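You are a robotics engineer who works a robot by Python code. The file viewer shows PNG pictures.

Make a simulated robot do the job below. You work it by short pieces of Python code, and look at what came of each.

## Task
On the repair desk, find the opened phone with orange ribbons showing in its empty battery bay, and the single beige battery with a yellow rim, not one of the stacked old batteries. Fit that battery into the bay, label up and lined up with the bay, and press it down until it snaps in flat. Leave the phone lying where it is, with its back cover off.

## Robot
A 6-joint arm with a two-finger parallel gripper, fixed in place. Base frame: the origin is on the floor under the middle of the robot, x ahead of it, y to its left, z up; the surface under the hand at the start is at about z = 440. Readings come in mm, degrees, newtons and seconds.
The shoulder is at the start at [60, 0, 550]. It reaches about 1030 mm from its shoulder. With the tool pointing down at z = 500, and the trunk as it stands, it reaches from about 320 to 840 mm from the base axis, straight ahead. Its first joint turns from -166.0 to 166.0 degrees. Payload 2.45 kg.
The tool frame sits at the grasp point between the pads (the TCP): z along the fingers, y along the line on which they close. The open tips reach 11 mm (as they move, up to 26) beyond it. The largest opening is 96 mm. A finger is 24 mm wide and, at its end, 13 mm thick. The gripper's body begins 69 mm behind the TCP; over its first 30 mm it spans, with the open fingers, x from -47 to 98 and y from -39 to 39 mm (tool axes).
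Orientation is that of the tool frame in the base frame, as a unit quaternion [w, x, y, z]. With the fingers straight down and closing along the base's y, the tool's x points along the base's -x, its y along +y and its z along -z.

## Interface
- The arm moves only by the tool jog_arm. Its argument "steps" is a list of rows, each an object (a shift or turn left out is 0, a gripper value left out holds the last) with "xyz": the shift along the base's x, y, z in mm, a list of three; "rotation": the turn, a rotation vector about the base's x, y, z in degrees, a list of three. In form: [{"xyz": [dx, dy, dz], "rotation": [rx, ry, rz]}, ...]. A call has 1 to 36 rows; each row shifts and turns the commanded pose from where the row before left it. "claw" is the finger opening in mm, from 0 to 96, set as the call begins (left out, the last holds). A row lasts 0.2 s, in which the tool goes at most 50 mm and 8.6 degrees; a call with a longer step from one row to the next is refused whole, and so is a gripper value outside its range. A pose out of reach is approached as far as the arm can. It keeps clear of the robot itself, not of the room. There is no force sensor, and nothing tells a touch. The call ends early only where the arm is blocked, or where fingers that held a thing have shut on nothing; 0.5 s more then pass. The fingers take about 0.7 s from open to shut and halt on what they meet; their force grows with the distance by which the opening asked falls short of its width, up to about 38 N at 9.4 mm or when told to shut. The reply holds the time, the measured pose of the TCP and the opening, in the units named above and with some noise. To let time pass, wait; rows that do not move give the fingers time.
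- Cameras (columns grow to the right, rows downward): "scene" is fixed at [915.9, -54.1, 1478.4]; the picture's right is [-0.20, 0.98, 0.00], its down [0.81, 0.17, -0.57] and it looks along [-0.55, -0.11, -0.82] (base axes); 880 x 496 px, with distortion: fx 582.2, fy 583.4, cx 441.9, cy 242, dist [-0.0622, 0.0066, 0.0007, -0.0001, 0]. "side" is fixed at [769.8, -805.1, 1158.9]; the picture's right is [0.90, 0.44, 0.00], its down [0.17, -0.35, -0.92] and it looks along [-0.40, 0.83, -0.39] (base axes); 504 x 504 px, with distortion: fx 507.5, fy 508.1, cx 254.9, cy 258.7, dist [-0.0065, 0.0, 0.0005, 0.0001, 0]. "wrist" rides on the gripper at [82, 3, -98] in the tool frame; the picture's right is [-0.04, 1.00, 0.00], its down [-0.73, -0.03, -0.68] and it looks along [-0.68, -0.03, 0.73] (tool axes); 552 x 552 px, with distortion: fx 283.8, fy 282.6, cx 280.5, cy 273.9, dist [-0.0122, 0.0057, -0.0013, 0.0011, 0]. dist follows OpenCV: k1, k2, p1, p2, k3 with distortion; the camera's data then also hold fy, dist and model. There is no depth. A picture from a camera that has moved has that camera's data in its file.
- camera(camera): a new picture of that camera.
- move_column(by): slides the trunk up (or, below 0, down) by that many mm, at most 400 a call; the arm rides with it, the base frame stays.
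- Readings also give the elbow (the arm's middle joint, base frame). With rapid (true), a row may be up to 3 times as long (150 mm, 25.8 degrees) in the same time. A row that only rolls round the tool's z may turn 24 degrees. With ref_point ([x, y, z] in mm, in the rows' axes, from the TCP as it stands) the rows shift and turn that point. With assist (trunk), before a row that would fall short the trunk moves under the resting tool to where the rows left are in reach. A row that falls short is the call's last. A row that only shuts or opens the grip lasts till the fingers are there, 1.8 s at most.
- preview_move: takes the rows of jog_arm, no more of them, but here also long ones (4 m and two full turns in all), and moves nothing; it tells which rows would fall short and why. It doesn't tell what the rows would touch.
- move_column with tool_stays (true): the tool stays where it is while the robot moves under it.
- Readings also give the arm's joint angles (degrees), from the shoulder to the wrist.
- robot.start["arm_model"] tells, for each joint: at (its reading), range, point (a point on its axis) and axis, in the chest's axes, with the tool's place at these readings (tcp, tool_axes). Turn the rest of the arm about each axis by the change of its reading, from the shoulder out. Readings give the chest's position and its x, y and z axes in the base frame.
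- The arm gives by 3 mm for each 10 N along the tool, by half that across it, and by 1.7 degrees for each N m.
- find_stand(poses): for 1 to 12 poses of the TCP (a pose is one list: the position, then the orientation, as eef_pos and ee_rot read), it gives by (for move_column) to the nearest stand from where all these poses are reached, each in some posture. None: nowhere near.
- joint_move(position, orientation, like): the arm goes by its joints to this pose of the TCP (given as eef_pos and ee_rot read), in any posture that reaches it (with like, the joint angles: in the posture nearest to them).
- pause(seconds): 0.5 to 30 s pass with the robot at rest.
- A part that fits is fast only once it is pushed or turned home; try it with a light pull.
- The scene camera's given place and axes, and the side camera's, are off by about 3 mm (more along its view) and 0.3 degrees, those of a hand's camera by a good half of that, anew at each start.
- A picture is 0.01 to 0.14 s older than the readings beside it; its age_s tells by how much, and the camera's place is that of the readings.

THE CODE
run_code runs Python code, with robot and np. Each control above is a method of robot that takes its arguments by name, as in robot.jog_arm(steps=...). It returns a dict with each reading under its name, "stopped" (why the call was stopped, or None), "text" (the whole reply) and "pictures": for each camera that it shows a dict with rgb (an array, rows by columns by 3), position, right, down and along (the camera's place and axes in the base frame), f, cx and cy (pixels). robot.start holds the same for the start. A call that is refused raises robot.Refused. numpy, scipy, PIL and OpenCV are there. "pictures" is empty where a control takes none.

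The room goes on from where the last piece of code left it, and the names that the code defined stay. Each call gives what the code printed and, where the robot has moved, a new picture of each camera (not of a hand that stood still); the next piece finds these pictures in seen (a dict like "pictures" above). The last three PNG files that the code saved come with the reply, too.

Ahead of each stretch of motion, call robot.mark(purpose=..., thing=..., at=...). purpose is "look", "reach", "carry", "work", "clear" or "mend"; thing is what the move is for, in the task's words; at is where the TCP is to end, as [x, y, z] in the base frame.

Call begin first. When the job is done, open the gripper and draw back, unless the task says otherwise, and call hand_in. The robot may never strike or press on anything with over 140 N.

Request:
begin()

```text
The code runs in /workdir/runs/start0.
time: 0.0
eef_pos: [269.9, -360.8, 938.3]
ee_rot: [0.002, 0.001, 1.0, -0.001]
grip_width: 96.3
joint angles: [59.9, 6.4, 0.0, 58.3, 0.0, 115.2, -59.9]
elbow: [100.7, -76.4, 960.8]
trunk travel left (down, up): [-85.0, 65.0]
chest position: [0.2, -0.8, 550.5]
chest axes: [[1.0, 0.0, 0.0], [0.0, 1.0, 0.0001], [0.0, -0.0001, 1.0]]
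at 0 s; pictures: scene, wrist, side
```

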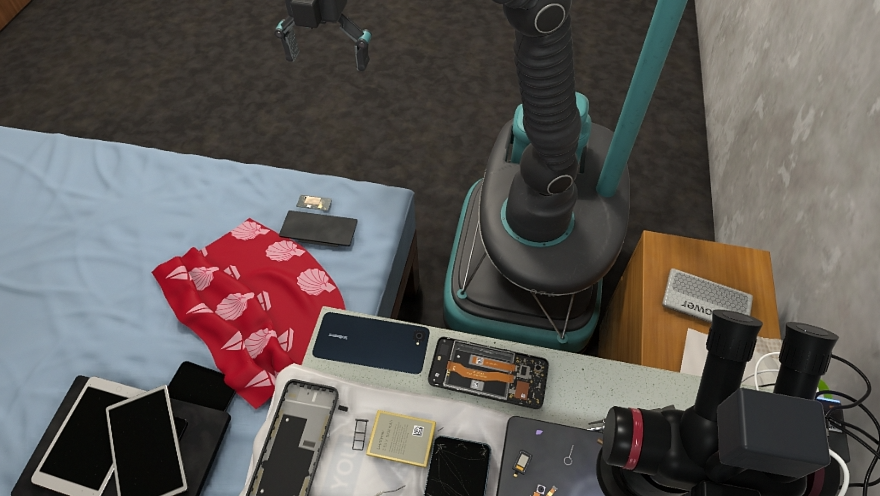

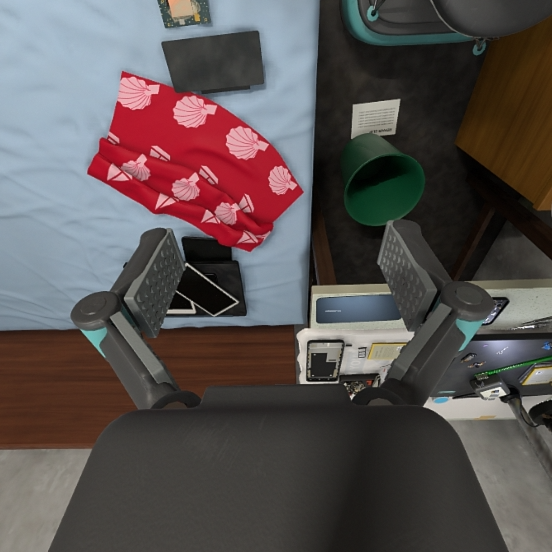

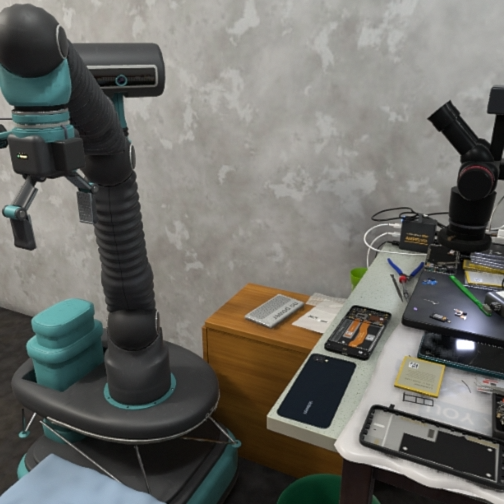

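```python
import cv2
from PIL import Image
print(robot.start.keys())
P=robot.start['pictures']
for k,v in P.items():
    print(k,{a:b for a,b in v.items() if a!='rgb'})
print(robot.start['arm_model'])
def crop(p,box,s,name):
    im=Image.fromarray(p['rgb']).crop(box)
    im=im.resize((im.width*s,im.height*s),Image.BICUBIC); im.save(name)
crop(P['scene'],(340,310,580,496),5,'a.png')
crop(P['side'],(300,270,504,440),6,'b.png')
crop(P['wrist'],(280,260,552,440),4,'c.png')
```

```text
dict_keys(['stopped', 'text', 'time', 'eef_pos', 'ee_rot', 'grip_width', 'joint angles', 'elbow', 'trunk travel left (down, up)', 'chest position', 'chest axes', 'pictures', 'arm_model'])
scene {'position': array([ 915.9,  -54.1, 1478.4]), 'right': array([-0.201 ,  0.9796,  0.    ]), 'down': array([ 0.8076,  0.1657, -0.566 ]), 'along': array([-0.5544, -0.1138, -0.8244]), 'f': 582.2, 'cx': 441.9, 'cy': 242.0, 'fy': 583.4, 'dist': array([-0.0622,  0.0066,  0.0007, -0.0001,  0.    ]), 'model': 'radial', 'age_s': 0.025}
wrist {'position': array([ 187.1, -356.7, 1036.6]), 'right': array([ 0.0413,  0.9992, -0.0011]), 'down': array([ 0.734 , -0.0296,  0.6786]), 'along': array([ 0.6779, -0.0289, -0.7346]), 'f': 283.8, 'cx': 280.5, 'cy': 273.9, 'fy': 282.6, 'dist': array([-0.0122,  0.0057, -0.0013,  0.0011,  0.    ]), 'model': 'radial', 'age_s': 0.024}
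side {'position': array([ 769.8, -805.1, 1158.9]), 'right': array([0.8991, 0.4378, 0.    ]), 'down': array([ 0.1719, -0.353 , -0.9197]), 'along': array([-0.4027,  0.8269, -0.3926]), 'f': 507.5, 'cx': 254.9, 'cy': 258.7, 'fy': 508.1, 'dist': array([-0.0065,  0.    ,  0.0005,  0.0001,  0.    ]), 'model': 'radial', 'age_s': 0.037}
{'at': [59.91, 6.39, 0.0, 58.32, 0.01, 115.16, -59.85], 'range': [[-164.0, 164.0], [-84.0, 118.0], [0.0, 0.0], [2.0, 147.0], [-164.0, 164.0], [-115.0, 115.0], [-172.0, 172.0]], 'point': [[60.0, 0.0, -174.9], [60.0, 0.0, 0.1], [67.0, -12.0, 124.1], [103.2, -74.5, 409.0], [150.3, -155.8, 497.7], [268.7, -360.1, 609.3], [268.8, -360.2, 539.3]], 'axis': [[0.0, -0.0001, -1.0], [0.8652, 0.5014, 0.0], [0.0, 0.0, 0.0], [0.8652, 0.5014, 0.0], [0.4533, -0.7823, 0.4272], [0.8652, 0.5015, 0.0002], [0.0013, -0.0018, -1.0]], 'slides': [False, False, False, False, False, False, False], 'tcp': [269.0, -360.5, 387.7], 'tool_axes': [[-1.0, 0.0009, -0.0013], [0.0009, 1.0, -0.0018], [0.0013, -0.0018, -1.0]]}
at 0 s; pictures: a.png, b.png, c.png
```

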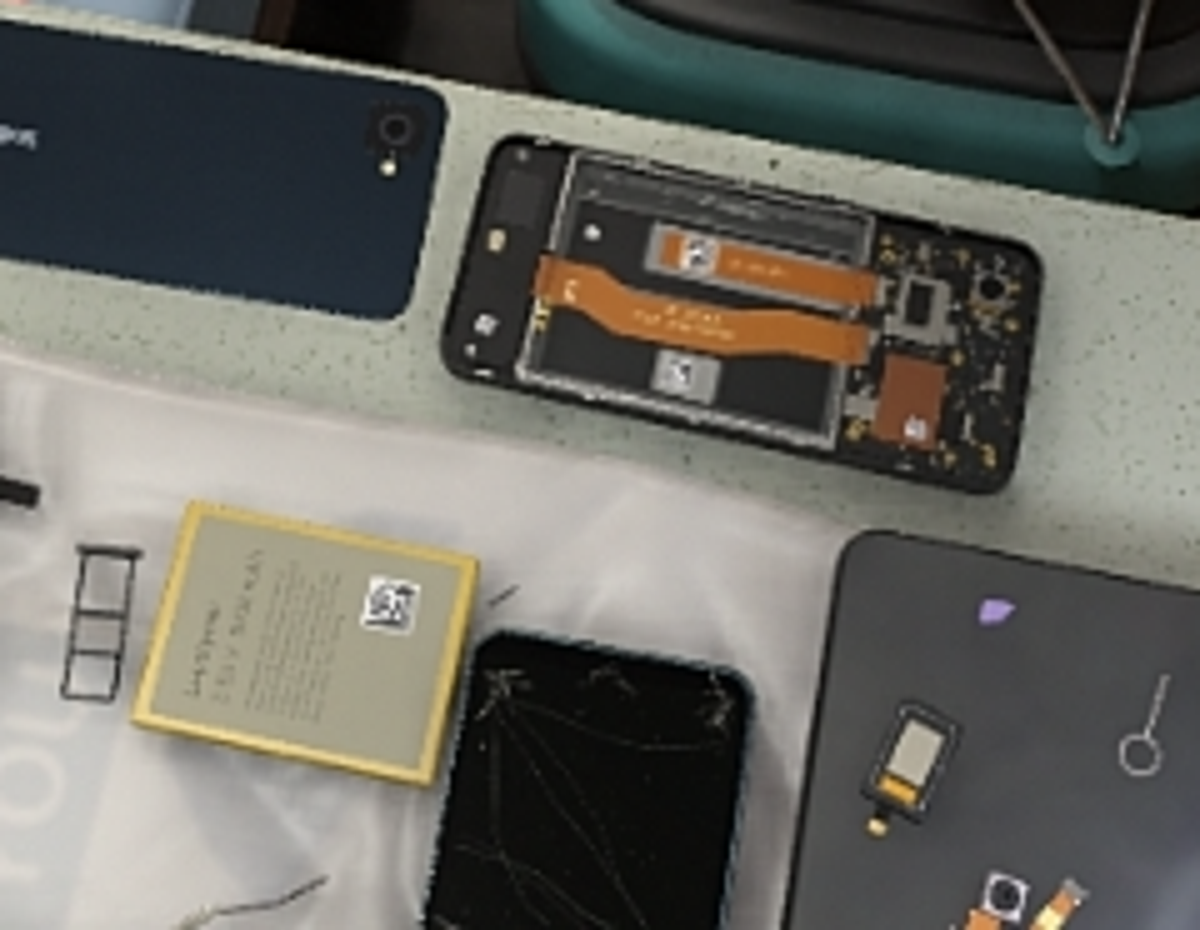

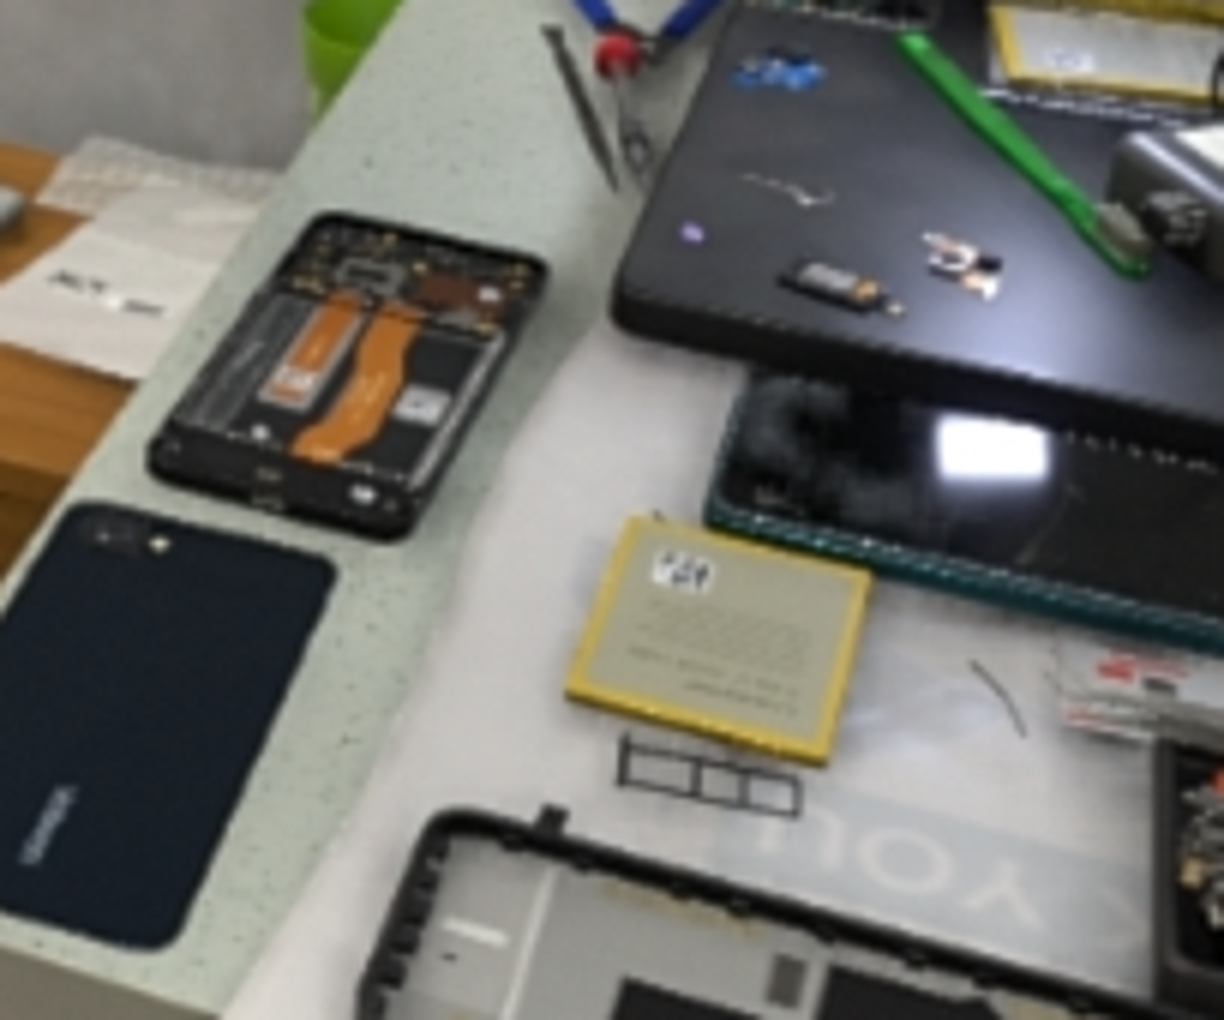

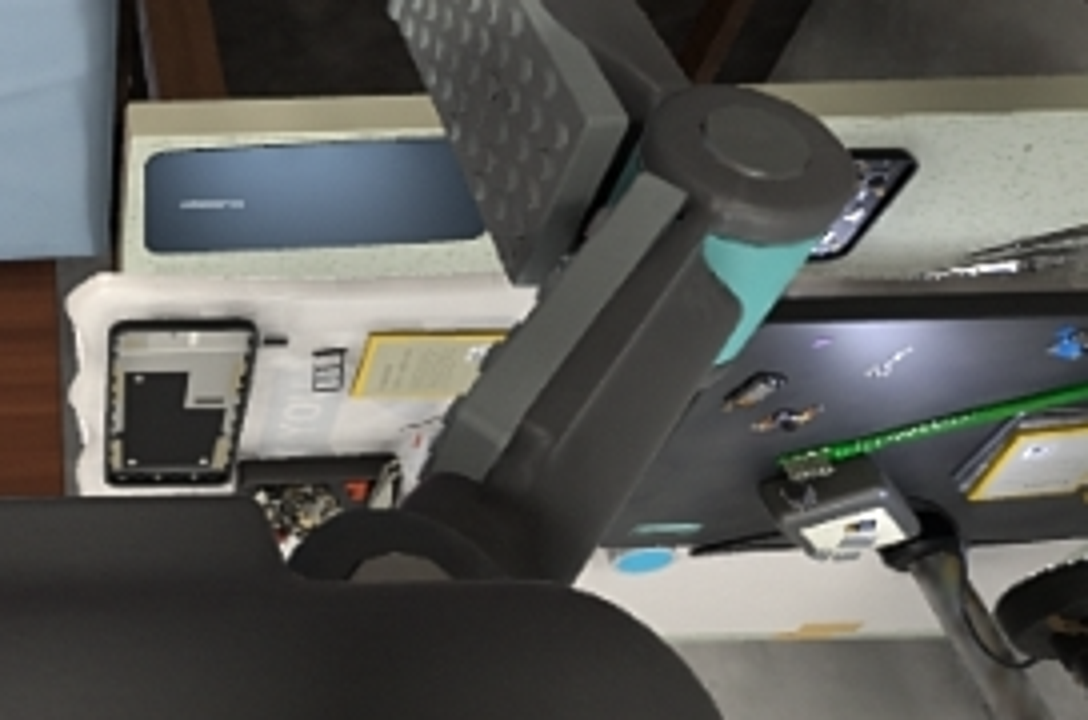

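```python
from scipy.spatial.transform import Rotation as Rot
def Kd(p):
    return np.array([[p['f'],0,p['cx']],[0,p.get('fy',p['f']),p['cy']],[0,0,1.]]),np.array(p['dist'],float)
def Rm(p):
    R=np.array([p['right'],p['down'],p['along']],float).T
    u,s,vt=np.linalg.svd(R); return u@vt
def ray(p,uv):
    K,d=Kd(p)
    n=cv2.undistortPoints(np.array([[uv]],float),K,d)[0,0]
    v=Rm(p)@np.array([n[0],n[1],1]); return np.array(p['position'],float),v/np.linalg.norm(v)
def onz(p,uv,z):
    o,v=ray(p,uv); return o+v*(z-o[2])/v[2]
def proj(p,X):
    K,d=Kd(p); X=np.atleast_2d(np.array(X,float))
    Xc=(X-np.array(p['position']))@Rm(p)
    return cv2.projectPoints(Xc,np.zeros(3),np.zeros(3),K,d)[0][:,0]
def tri(obs):
    A=np.zeros((3,3));b=np.zeros(3)
    for p,uv in obs:
        o,v=ray(p,uv); M=np.eye(3)-np.outer(v,v); A+=M;b+=M@o
    X=np.linalg.solve(A,b)
    return X,[np.round(proj(p,X)[0]-uv,1) for p,uv in obs]
np.set_printoptions(precision=2,suppress=True)
sc=lambda u,v:(340+(u+.5)/5-.5,310+(v+.5)/5-.5)
sd=lambda u,v:(300+(u+.5)/6-.5,270+(v+.5)/6-.5)
wr=lambda u,v:(280+(u+.5)/4-.5,260+(v+.5)/4-.5)
for n,a,b in [('bTL',(190,501),(567,690)),('bTR',(480,556),(630,516)),('bBR',(432,783),(873,570)),('bBL',(131,718),(829,757)),('qr',(391,603),(682,571)),
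 ('bayTL',(572,150),(177,420)),('bayTR',(875,212),(275,292)),('bayBR',(835,450),(507,335)),('bayBL',(517,380),(420,482)),('qr1',(698,255),(293,382)),('qr2',(680,374),(422,404)),('dot',(592,232),(260,432)),('qr3',(915,428),(489,294)),('qr4',(486,324),(362,493)),('purple',(995,610),(692,232)),('sim',(78,548),(622,785)),('sim2',(113,698),(800,780))]:
    print(n,*tri([(P['scene'],sc(*a)),(P['side'],sd(*b))]))
print(tri([(P['scene'],sc(190,501)),(P['side'],sd(567,690)),(P['wrist'],wr(368,337))]))
print(tri([(P['scene'],sc(131,718)),(P['side'],sd(829,757)),(P['wrist'],wr(351,396))]))
crop(P['scene'],(560,270,880,496),4,'a.png')
crop(P['side'],(330,70,504,330),4,'b.png')
```

```text
bTL [ 686.92 -189.12  714.76] [array([-0.4,  1.3]), array([-1.1, -0.6])]
bTR [ 686.17 -110.25  715.46] [array([-0.4,  1.5]), array([-1.2, -0.7])]
bBR [ 745.61 -110.11  716.76] [array([-0.4,  1.4]), array([-1.2, -0.6])]
bBL [ 745.6  -189.2   715.76] [array([-0.6,  1.6]), array([-1.5, -0.8])]
qr [ 702.92 -130.41  716.17] [array([-0.4,  1.3]), array([-1.1, -0.6])]
bayTL [ 564.47 -108.89  710.21] [array([-0.3,  1.5]), array([-1.1, -0.7])]
bayTR [565.22 -20.81 705.78] [array([-0.4,  2.2]), array([-1.5, -1. ])]
bayBR [635.88 -22.22 708.82] [array([-0.2,  1. ]), array([-0.7, -0.4])]
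bayBL [ 633.44 -110.69  710.09] [array([-0.1,  0.5]), array([-0.4, -0.2])]
qr1 [586.12 -68.17 705.21] [array([-0.2,  1. ]), array([-0.7, -0.5])]
qr2 [622.54 -67.18 707.28] [array([-0.2,  1.1]), array([-0.8, -0.5])]
dot [585.69 -98.84 706.1 ] [array([-0.2,  1.1]), array([-0.8, -0.5])]
qr3 [625.77  -1.71 709.31] [array([-0.2,  1.1]), array([-0.7, -0.4])]
qr4 [ 620.25 -122.33  710.3 ] [array([-0.2,  1.1]), array([-0.8, -0.5])]
purple [677.49  23.22 730.06] [array([-0.2,  1.1]), array([-0.7, -0.4])]
sim [ 704.84 -215.4   712.47] [array([-0.5,  1.4]), array([-1.3, -0.7])]
sim2 [ 740.75 -195.73  712.24] [array([-0.5,  1.5]), array([-1.4, -0.7])]
(array([ 686.81, -190.93,  713.77]), [array([-1.6,  1.2]), array([-1.6,  0.6]), array([1.5, 0.5])])
(array([ 745.12, -190.29,  713.6 ]), [array([-1.1,  1.5]), array([-2.2,  0.9]), array([1.1, 0.8])])
at 0 s; pictures: a.png, b.png
```

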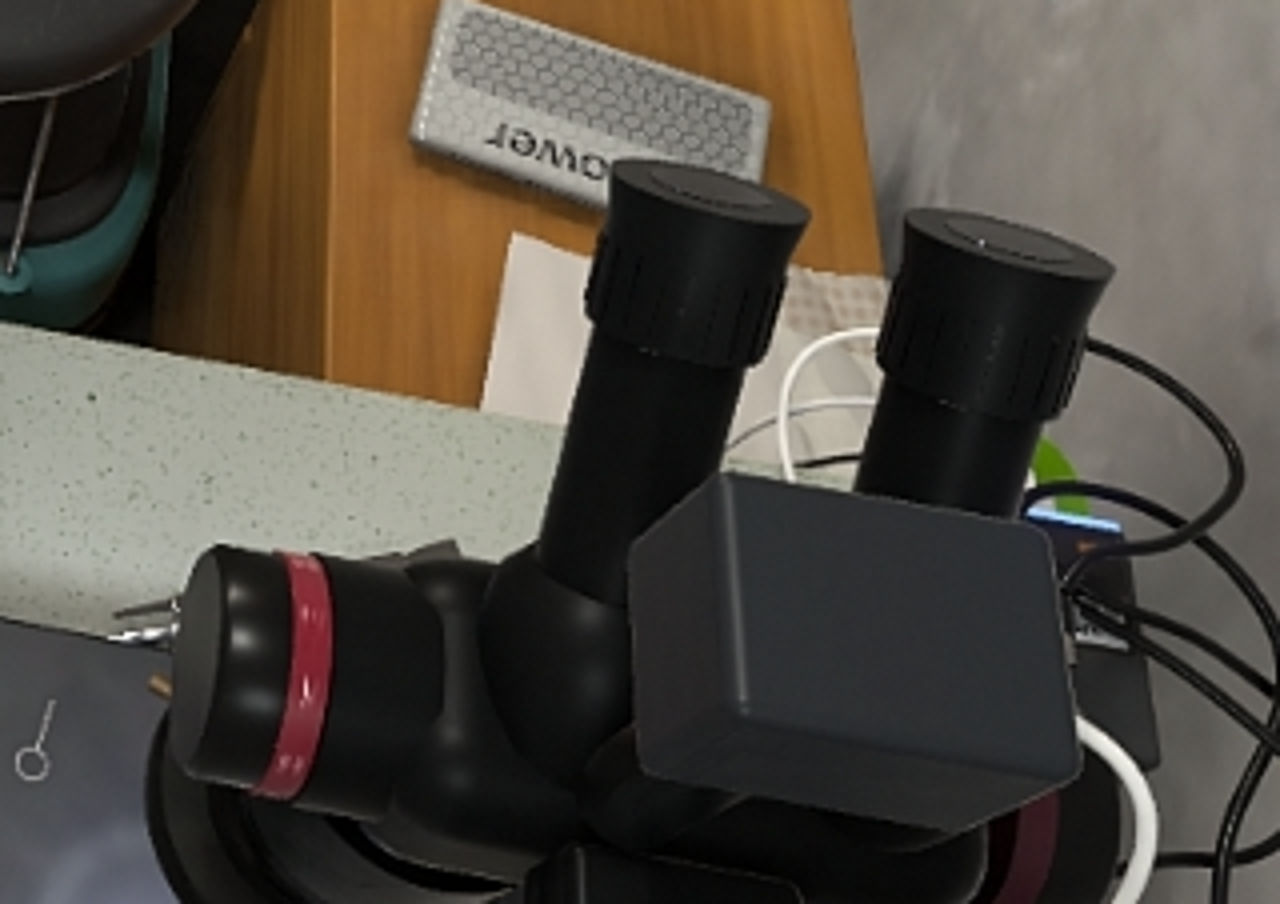

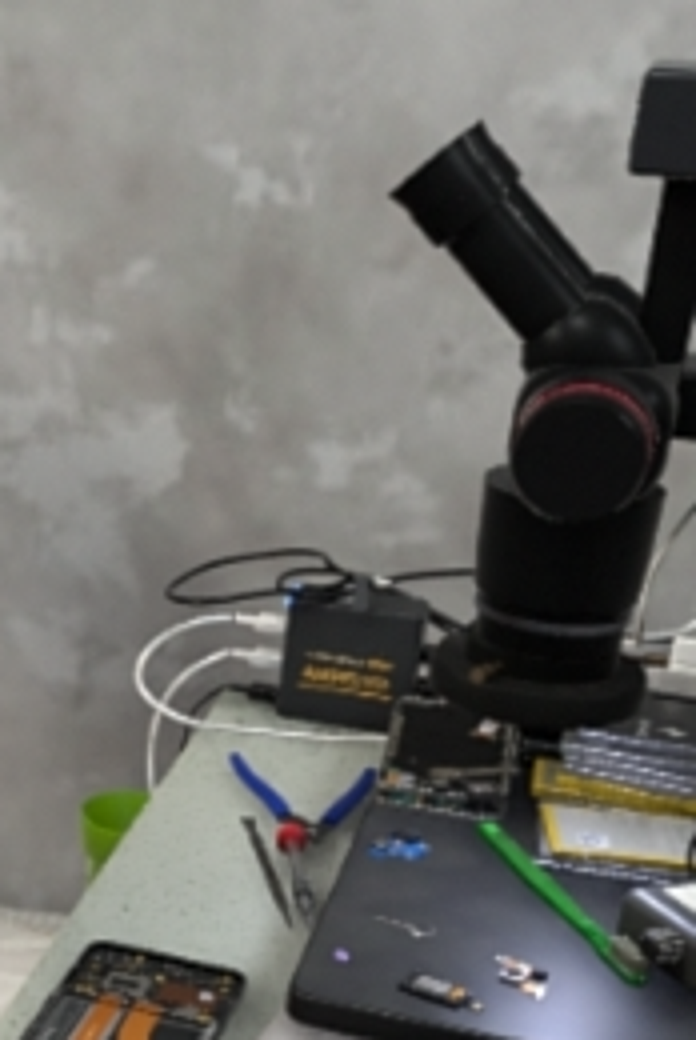

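```python
print('knob',tri([(P['scene'],(609,436)),(P['side'],(475,184))]))
print('eye',tri([(P['scene'],(737,317)),(P['side'],(439,110))]))
def avg(cam,n=6):
    ps=[robot.camera(camera=cam) for _ in range(n)]
    qs=[r['pictures'][cam] for r in ps]
    p=dict(qs[-1]); p['rgbf']=np.mean([q['rgb'].astype(float) for q in qs],0); p['rgb']=p['rgbf'].round().astype(np.uint8)
    for k in ['position','right','down','along']: p[k]=np.mean([q[k] for q in qs],0)
    if 'eef_pos' in ps[0]:
        p['eef']=np.mean([r['eef_pos'] for r in ps],0); p['quats']=np.array([r['ee_rot'] for r in ps]); p['grip']=np.mean([r['grip_width'] for r in ps]);p['eefsd']=np.std([r['eef_pos'] for r in ps],0)
    p['last']=ps[-1]['text']
    return p
S0=avg('scene');D0=avg('side');W0=avg('wrist')
print(W0['last'],W0.get('eefsd'),W0.get('quats'))
def ortho(p,xr,yr,z,s):
    # picture: columns = +y, rows = +x
    ys=np.arange(yr[0],yr[1],1/s); xs=np.arange(xr[0],xr[1],1/s)
    Y,X=np.meshgrid(ys,xs)
    Xc=(np.stack([X,Y,np.full_like(X,z)],-1)-p['position'])@Rm(p)
    K,d=Kd(p); a=Xc[...,0]/Xc[...,2]; b=Xc[...,1]/Xc[...,2]; r2=a*a+b*b
    k=1+d[0]*r2+d[1]*r2*r2+d[4]*r2**3
    u=K[0,0]*(a*k+2*d[2]*a*b+d[3]*(r2+2*a*a))+K[0,2]; v=K[1,1]*(b*k+d[2]*(r2+2*b*b)+2*d[3]*a*b)+K[1,2]
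    return cv2.remap(p['rgb'],u.astype(np.float32),v.astype(np.float32),cv2.INTER_CUBIC)
def grid(im,xr,yr,s,step=10):
    im=im.copy()
    for y in range(int(np.ceil(yr[0]/step)*step),int(yr[1]),step):
        c=int(round((y-yr[0])*s)); cv2.line(im,(c,0),(c,10),(255,0,0),1); cv2.putText(im,str(y),(c-14,24),0,0.4,(255,0,0),1)
    for x in range(int(np.ceil(xr[0]/step)*step),int(xr[1]),step):
        c=int(round((x-xr[0])*s)); cv2.line(im,(0,c),(10,c),(255,0,0),1); cv2.putText(im,str(x),(12,c+4),0,0.4,(255,0,0),1)
    return im
def so(p,xr,yr,z,s,name): Image.fromarray(grid(ortho(p,xr,yr,z,s),xr,yr,s)).save(name)
so(S0,(550,770),(-220,40),710,5,'a.png')
crop(D0,(385,345,455,410),14,'b.png')
crop(S0,(420,330,555,415),9,'c.png')
print(robot.preview_move(steps=[{'xyz':[330,190,-80],'rotation':[0,0,90]},{'xyz':[116,21,-70]},{'xyz':[0,0,-55]},{'xyz':[0,0,30]},{'xyz':[-116,84,0]},{'xyz':[0,0,-35]}])['text'])
```

```text
knob (array([738.81,  63.71, 950.12]), [array([-0.1,  0.6]), array([-0.3, -0.1])])
eye (array([ 657.73,  140.69, 1053.56]), [array([-0.3,  3.3]), array([-1.3, -0.9])])
taken None None
would fall short: row 2 (row 2: joint 5 at its end (1 is at the shoulder); short by 29.0 mm and 0.0 degrees; another posture of the arm reaches the last pose; with assist the robot looks for a place from which the rows are in reach)
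at 0 s; pictures: scene, wrist, side, a.png, b.png, c.png
```

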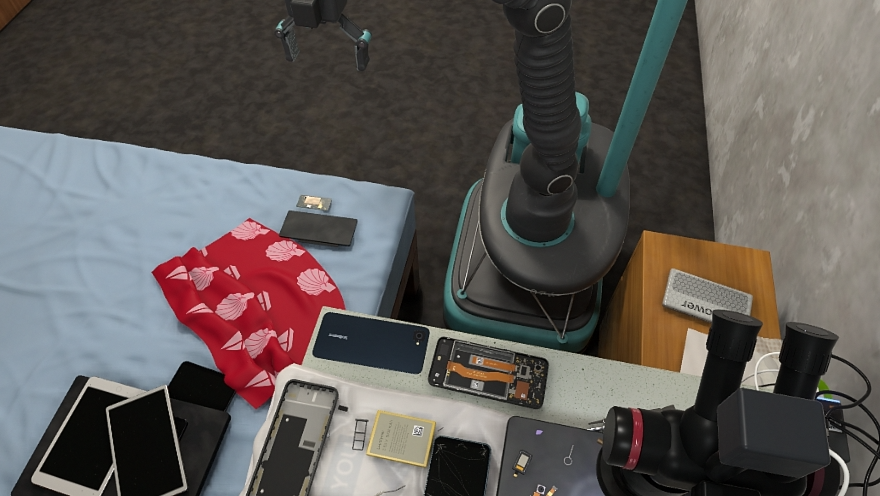

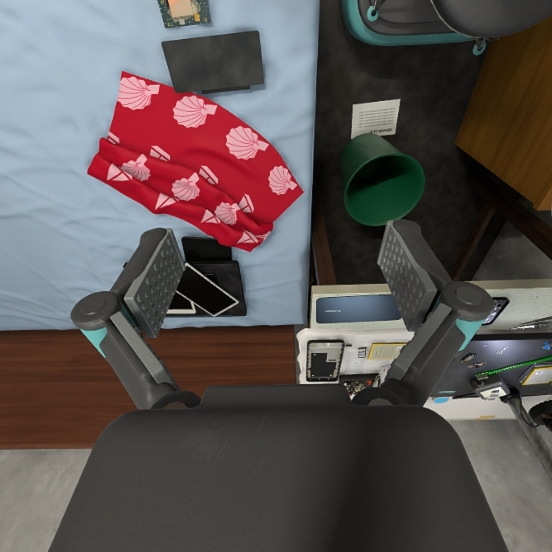

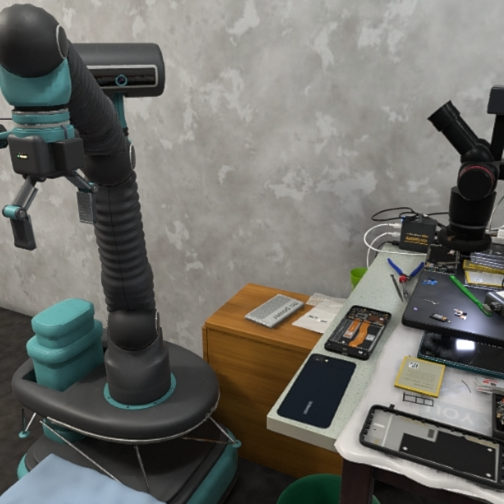

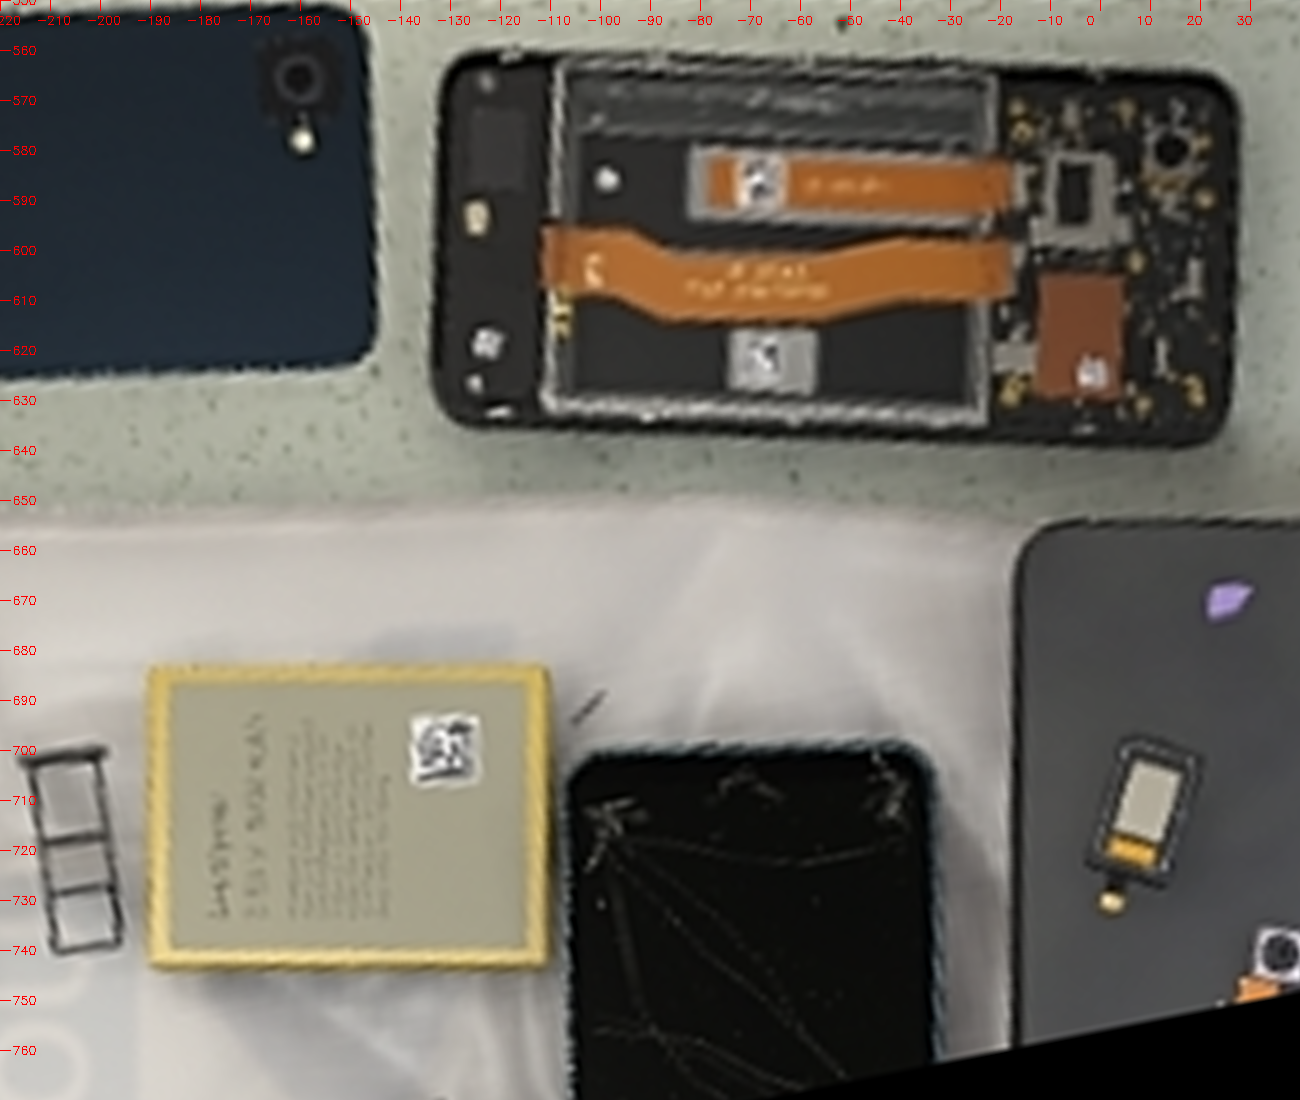

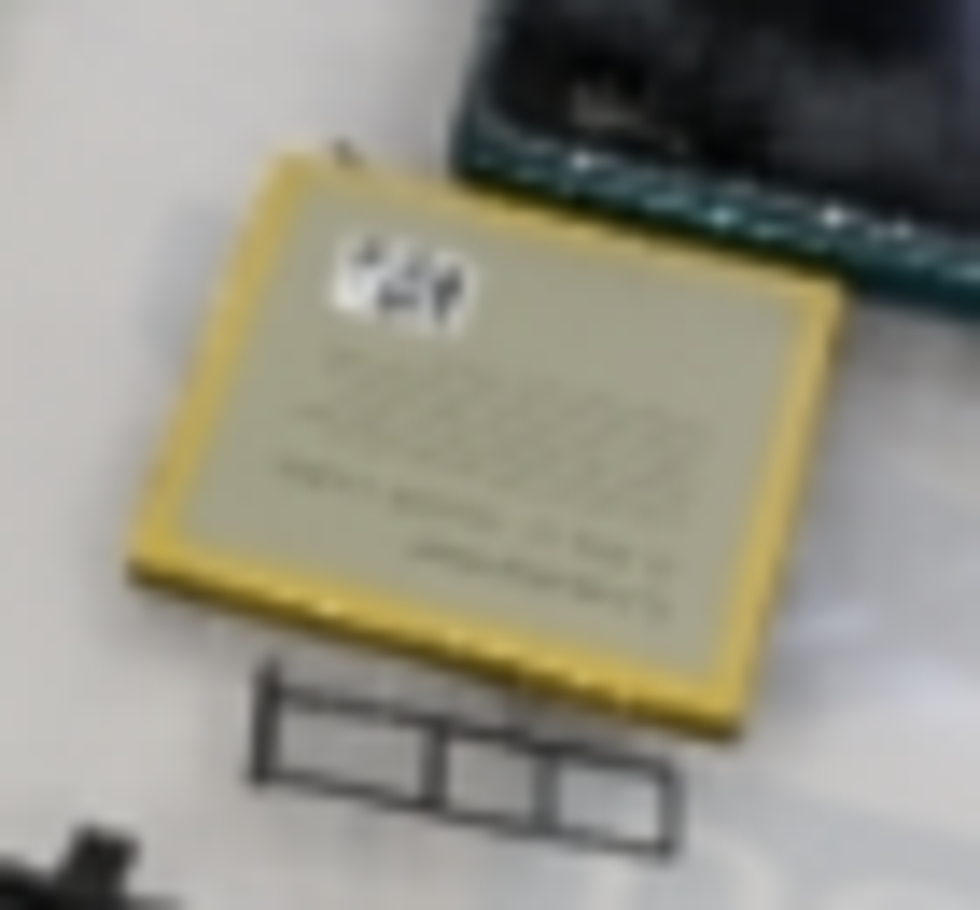

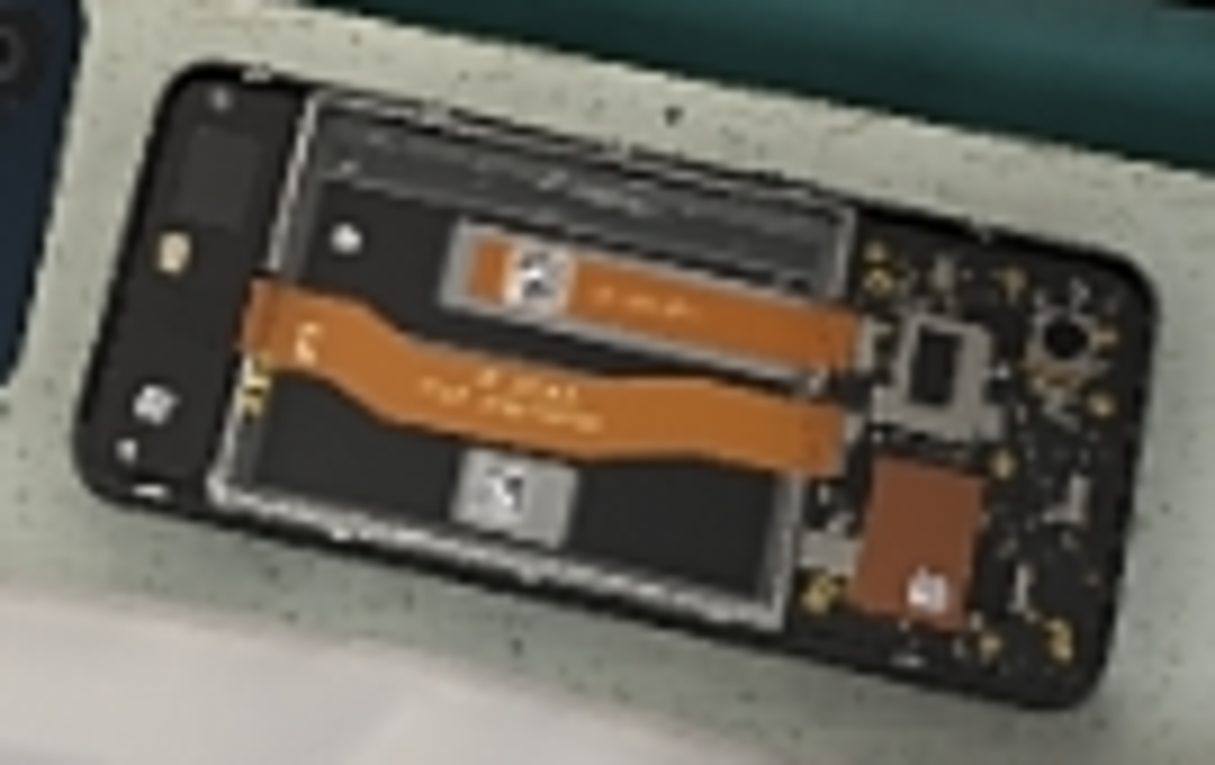

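```python
R0=Rot.from_quat([0,1,0,0])
def quat(yaw):
    q=(Rot.from_euler('z',yaw,degrees=True)*R0).as_quat(); return [q[3],q[0],q[1],q[2]]
for zz in [760,780,800,820]:
    print(zz,robot.find_stand(poses=[[716,-150,zz]+quat(90),[716,-150,730]+quat(90),[600,-66,730]+quat(90),[600,-66,800]+quat(90),[600,-150,820]+quat(90)])['text'])
for t in [[716,-150,760],[716,-150,740],[600,-66,800],[600,-150,830]]:
    print(t,robot.preview_move(steps=[{'xyz':list(np.array(t)-robot.start['eef_pos']),'rotation':[0,0,90]}])['text'])
crop(W0,(60,200,500,420),3,'a.png')
```

```text
760 by: None
780 by: None
800 by: None
820 by: None
[716, -150, 760] every row is in reach
[716, -150, 740] every row is in reach
[600, -66, 800] every row is in reach
[600, -150, 830] every row is in reach
at 0 s; pictures: scene, wrist, side, a.png
```

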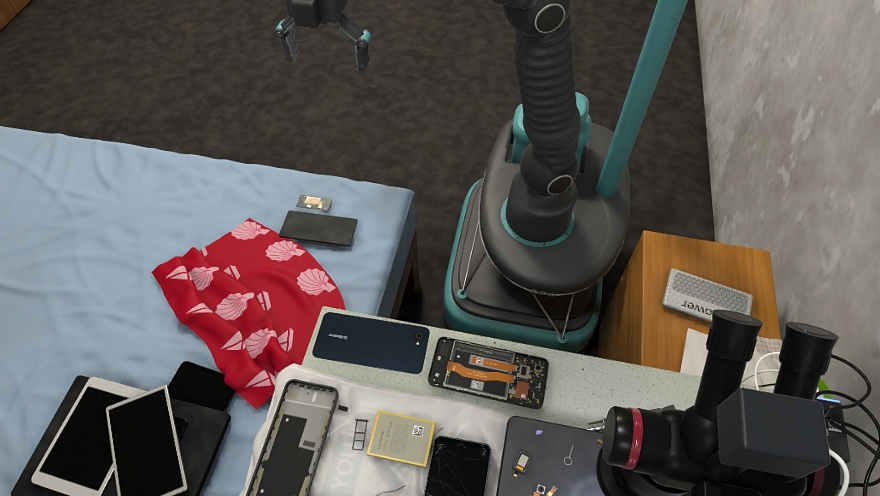

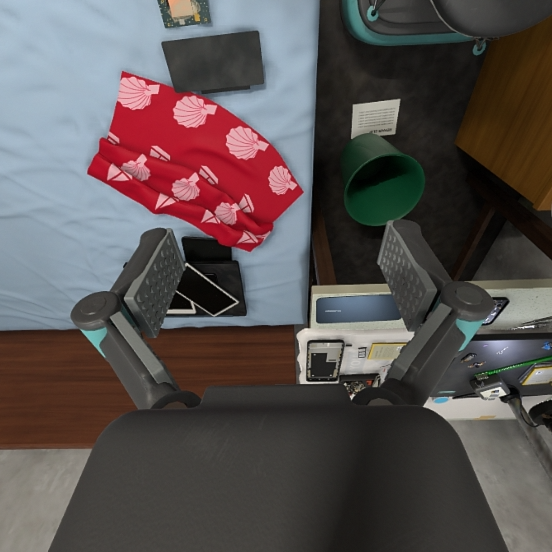

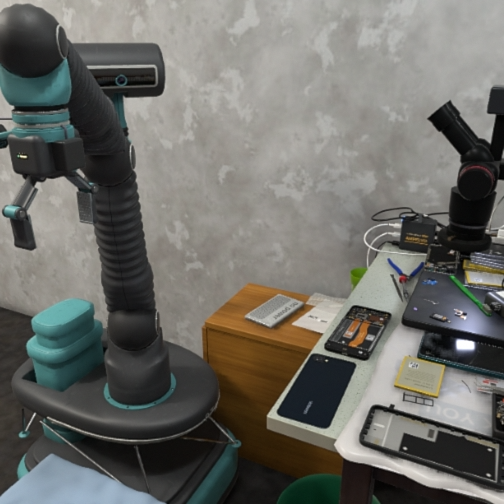

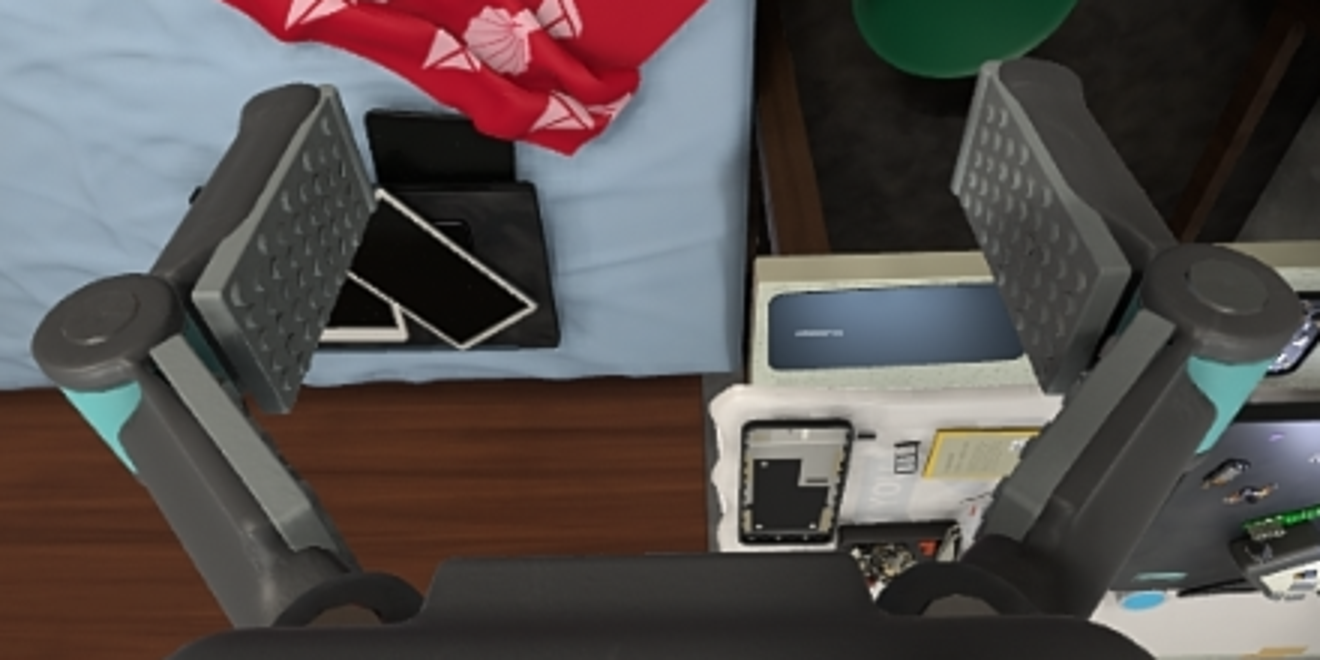

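```python
def Rq(q): return Rot.from_quat([q[1],q[2],q[3],q[0]])
st=robot.start
Rt=Rq(st['ee_rot']).as_matrix()
w=st['pictures']['wrist']
CP=Rt.T@(w['position']-np.array(st['eef_pos'])); CR=Rt.T@Rm(w)
print(CP,CR.T, st['eef_pos'],st['ee_rot'])
def toolcam(p):
    q=dict(p); q['position']=CP; q['right'],q['down'],q['along']=CR.T; return q
WT=toolcam(W0)
f3=lambda u,v:(60+(u+.5)/3-.5,200+(v+.5)/3-.5)
for uv,y in [((332,87),-48),((378,205),-48),((982,63),48),((951,190),48),((218,294),-48),((288,412),-48),((1101,268),48),((1045,392),48)]:
    o,v=ray(WT,f3(*uv)); print(o+v*(y-o[1])/v[1])
def j5(x,y,z,tz):
    r=np.hypot(x-60,y); h=z+221.6-tz; d=np.hypot(r,h); a,b=418,386.1
    if d>a+b: return None
    return round(90+np.degrees(np.arctan2(h,r)-np.arccos((d*d+b*b-a*a)/(2*d*b)))-6.1,1)
for tz in (550,610):
    print([j5(716,-150,z,tz) for z in (735,760,780,800)],[j5(600,-66,z,tz) for z in (735,780,820)])
r=robot.camera(camera='wrist'); print(r.keys())
print([robot.camera(camera='wrist')['pictures']['wrist']['position'] for i in range(4)])
```

```text
[ 82.41   3.74 -98.64] [[-0.04  1.   -0.  ]
 [-0.74 -0.03 -0.68]
 [-0.68 -0.03  0.74]] [269.9, -360.8, 938.3] [0.002, 0.001, 1.0, -0.001]
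[ 14.12 -48.     8.01]
[-10.48 -48.     9.35]
[13.61 48.    9.26]
[-10.71  48.     9.02]
[ 15.32 -48.   -34.96]
[ -7.37 -48.   -34.72]
[ 15.7   48.   -35.05]
[ -6.65  48.   -34.88]
[np.float64(102.4), np.float64(110.2), None, None] [np.float64(86.8), np.float64(93.9), np.float64(100.7)]
[np.float64(90.6), np.float64(95.0), np.float64(99.0), np.float64(103.7)] [np.float64(78.0), np.float64(84.6), np.float64(90.7)]
dict_keys(['stopped', 'text', 'taken', 'pictures'])
[array([ 187.1, -356.7, 1036.6]), array([ 187.1, -356.7, 1036.6]), array([ 187.1, -356.7, 1036.6]), array([ 187.1, -356.7, 1036.6])]
at 0 s; pictures: none, as the robot has not moved
```

```python
LOG=[]
def show(r):
    global cur
    cur=r; LOG.append(r)
    e=(Rq(r['ee_rot'])*R0.inv())
    tz=Rq(r['ee_rot']).as_matrix()
    print('t',r['time'],'pos',r['eef_pos'],'eul',e.as_euler('zxy',degrees=True),'grip',r['grip_width'],'stop',r['stopped'],'j',r['joint angles'],r['chest position'])
def rows(d,rot=(0,0,0),n=None,v=40):
    d=np.array(d,float);rot=np.array(rot,float)
    if n is None: n=max(2,int(np.ceil(1.5*max(np.linalg.norm(d)/v,np.linalg.norm(rot)/8.3))))
    t=np.linspace(0,1,n+1); s=np.diff(3*t**2-2*t**3)
    return [{'xyz':[float(a) for a in d*k],'rotation':[float(a) for a in rot*k]} for k in s]
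robot.mark(purpose='reach',thing='beige battery with a yellow rim',at=[716,-150,735])
show(robot.move_column(by=60))
d=np.array([615,-160,800])-cur['eef_pos']
s=rows(d,(0,0,90)); print(len(s),robot.preview_move(steps=s)['text'])
show(robot.jog_arm(steps=s,claw=69))
W1=avg('wrist');W1['r']=cur
crop(W1,(0,60,552,400),3,'a.png')
```

```text
t 1.4 pos [268.4, -361.2, 997.9] eul [-0.11 -0.11 -0.23] grip 96.3 stop None j [59.9, 6.4, 0.0, 58.4, 0.0, 115.1, -59.9] [-0.5, 0.4, 610.0]
17 every row is in reach
t 5.2 pos [615.9, -158.8, 800.1] eul [89.84  0.16 -0.16] grip 69.1 stop None j [16.1, 22.1, 0.0, 67.7, 0.2, 90.1, -106.0] [-0.5, 0.5, 610.0]
at 5 s; pictures: scene, wrist, side, a.png
```

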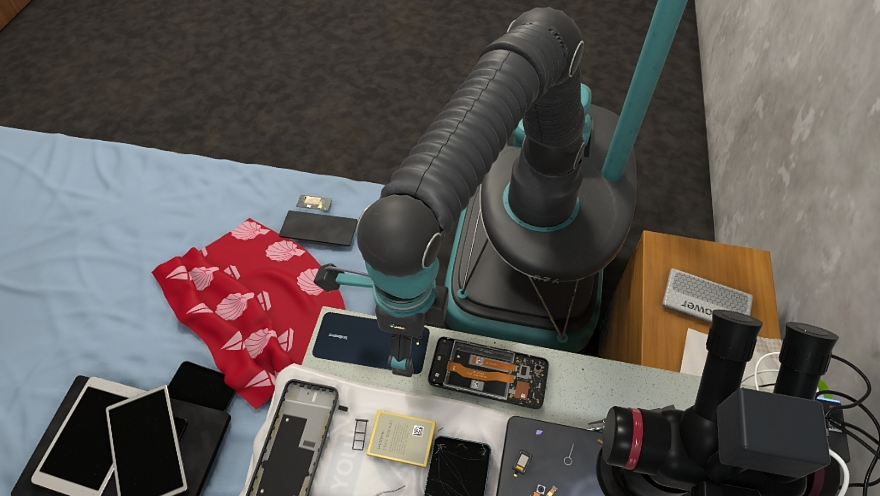

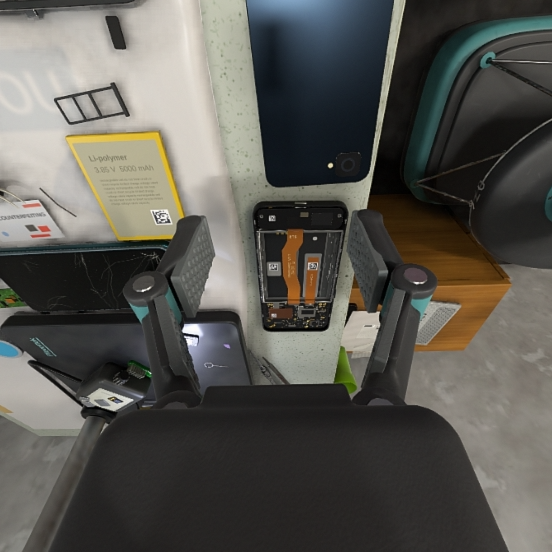

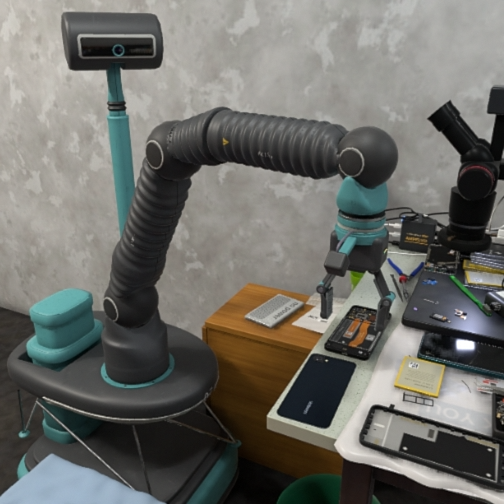

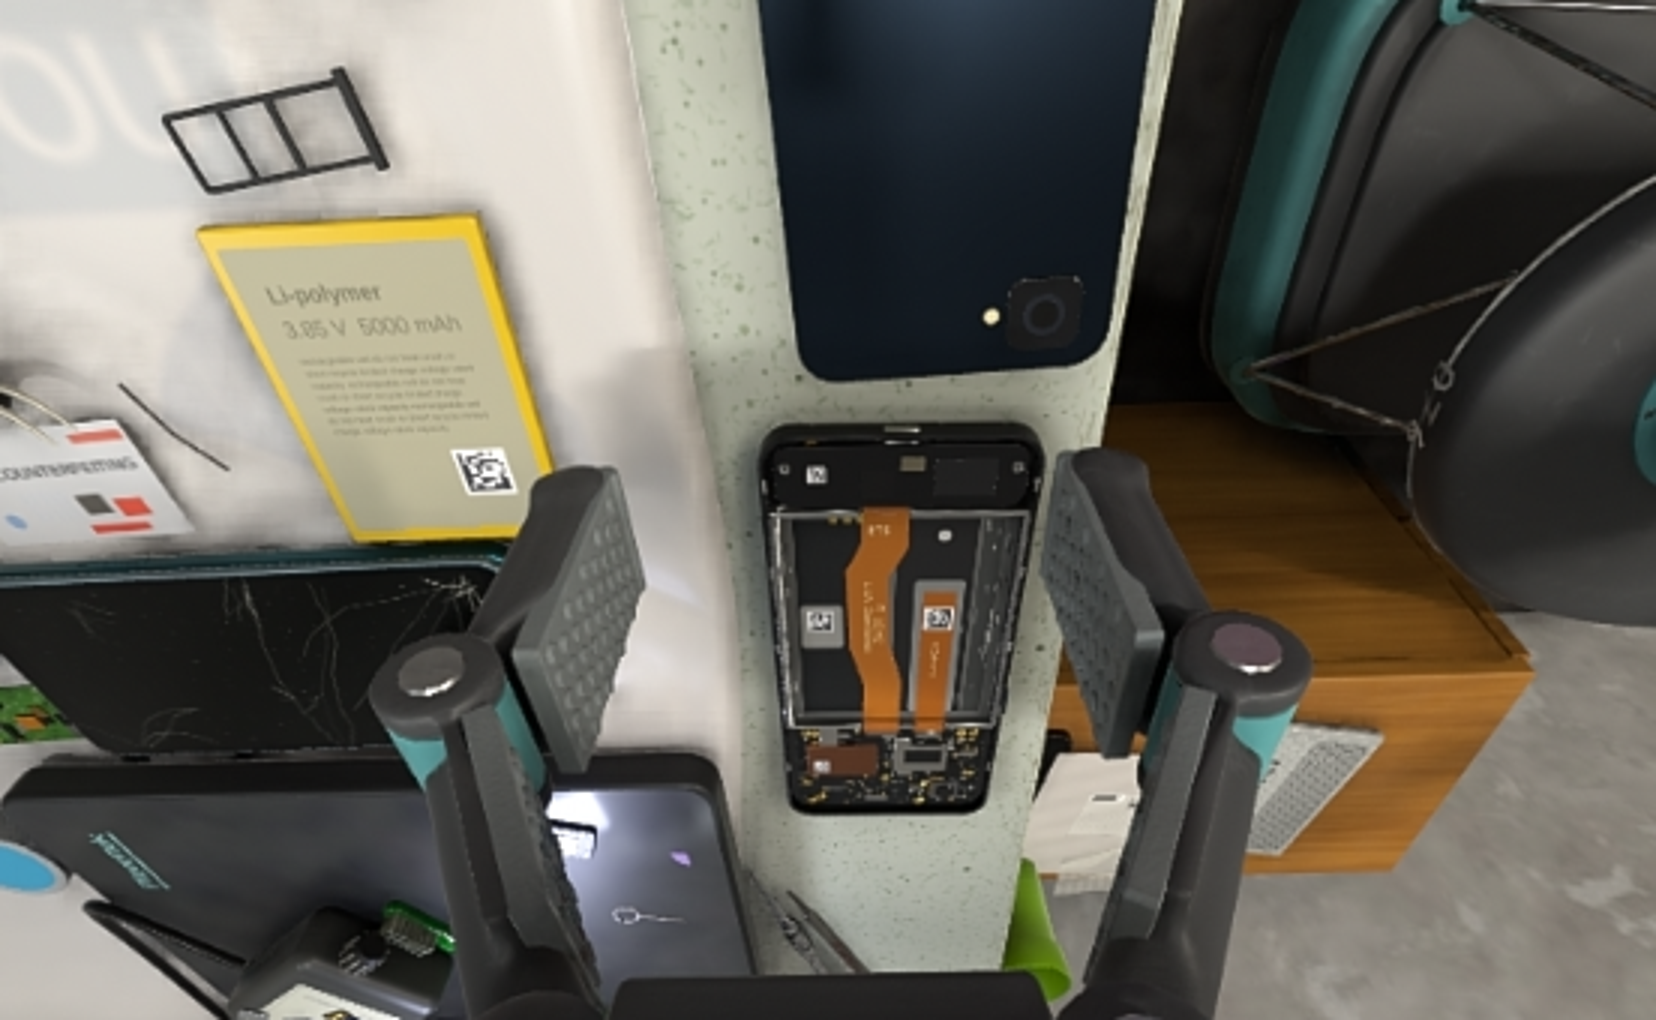

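```python
S1=avg('scene');D1=avg('side')
g3=lambda u,v:((u+.5)/3-.5,60+(v+.5)/3-.5)
for uv,y in [((616,470),-34.5),((646,582),-34.5),((1061,453),34.5),((1042,567),34.5),((534,652),-34.5),((583,771),-34.5),((1137,631),34.5),((1105,755),34.5)]:
    o,v=ray(WT,g3(*uv)); print(o+v*(y-o[1])/v[1])
for n,a,b,c in [('bTL',(190,501),(567,690),(478,219)),('bBR',(432,783),(873,570),(354,541)),('bBL',(131,718),(829,757),(197,233)),('qr',(391,603),(682,571),(484,471)),
 ('qr1',(698,255),(293,382),(938,617)),('qr2',(680,374),(422,404),(820,621)),('dot',(592,232),(260,432),(944,535)),('qr3',(915,428),(489,294),(822,766)),('qr4',(486,324),(362,493),(816,474)),('purple',(995,610),(692,232),(681,858)),('flash',(388,167),(160,543),(991,316))]:
    print(n,tri([(S0,sc(*a)),(W1,g3(*c))]),tri([(S0,sc(*a)),(D0,sd(*b)),(W1,g3(*c))])[0])
crop(W1,(240,190,360,340),8,'a.png')
so(W1,(550,770),(-220,40),710,5,'b.png')
crop(W1,(45,70,205,250),7,'c.png')
```

```text
[ 13.73 -34.5   18.24]
[ -9.59 -34.5   19.27]
[14.85 34.5  16.7 ]
[-7.91 34.5  17.81]
[ 16.73 -34.5  -26.96]
[ -5.79 -34.5  -26.36]
[ 17.19  34.5  -26.91]
[ -4.35  34.5  -27.07]
bTL (array([ 686.47, -189.55,  717.28]), [array([-0.8,  0.3]), array([1.5, 1.6])]) [ 687.3  -189.55  715.25]
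bBR (array([ 745.24, -111.62,  717.08]), [array([-1.6,  0.8]), array([2.5, 1.8])]) [ 746.08 -111.41  716.92]
bBL (array([ 744.29, -189.59,  717.57]), [array([-0.7,  0.2]), array([1.5, 1.4])]) [ 745.72 -189.57  715.97]
qr (array([ 703.19, -131.78,  717.95]), [array([-1.5,  0.9]), array([2.6, 2.1])]) [ 703.76 -131.65  716.96]
qr1 (array([587.91, -69.05, 705.96]), [array([-1. ,  1.9]), array([2.9, 1.5])]) [587.75 -68.98 705.42]
qr2 (array([623.54, -68.5 , 705.98]), [array([-1.3,  1.9]), array([3. , 1.7])]) [623.83 -68.6  706.97]
dot (array([587.36, -99.82, 706.65]), [array([-1.1,  1.9]), array([3.2, 1.7])]) [587.29 -99.77 706.28]
qr3 (array([626.92,  -2.67, 708.9 ]), [array([-1. ,  1.8]), array([2.4, 1.3])]) [627.07  -2.68 709.13]
qr4 (array([ 621.59, -123.57,  711.48]), [array([-1.3,  1.5]), array([3., 2.])]) [ 621.64 -123.5   710.83]
purple (array([678.63,  22.07, 729.68]), [array([-1.3,  1.9]), array([2.3, 1.3])]) [678.73  22.06 729.94]
flash (array([ 579.53, -161.05,  707.59]), [array([-1.2,  1.6]), array([3.5, 2.1])]) [ 579.14 -160.94  705.77]
at 5 s; pictures: a.png, b.png, c.png
```

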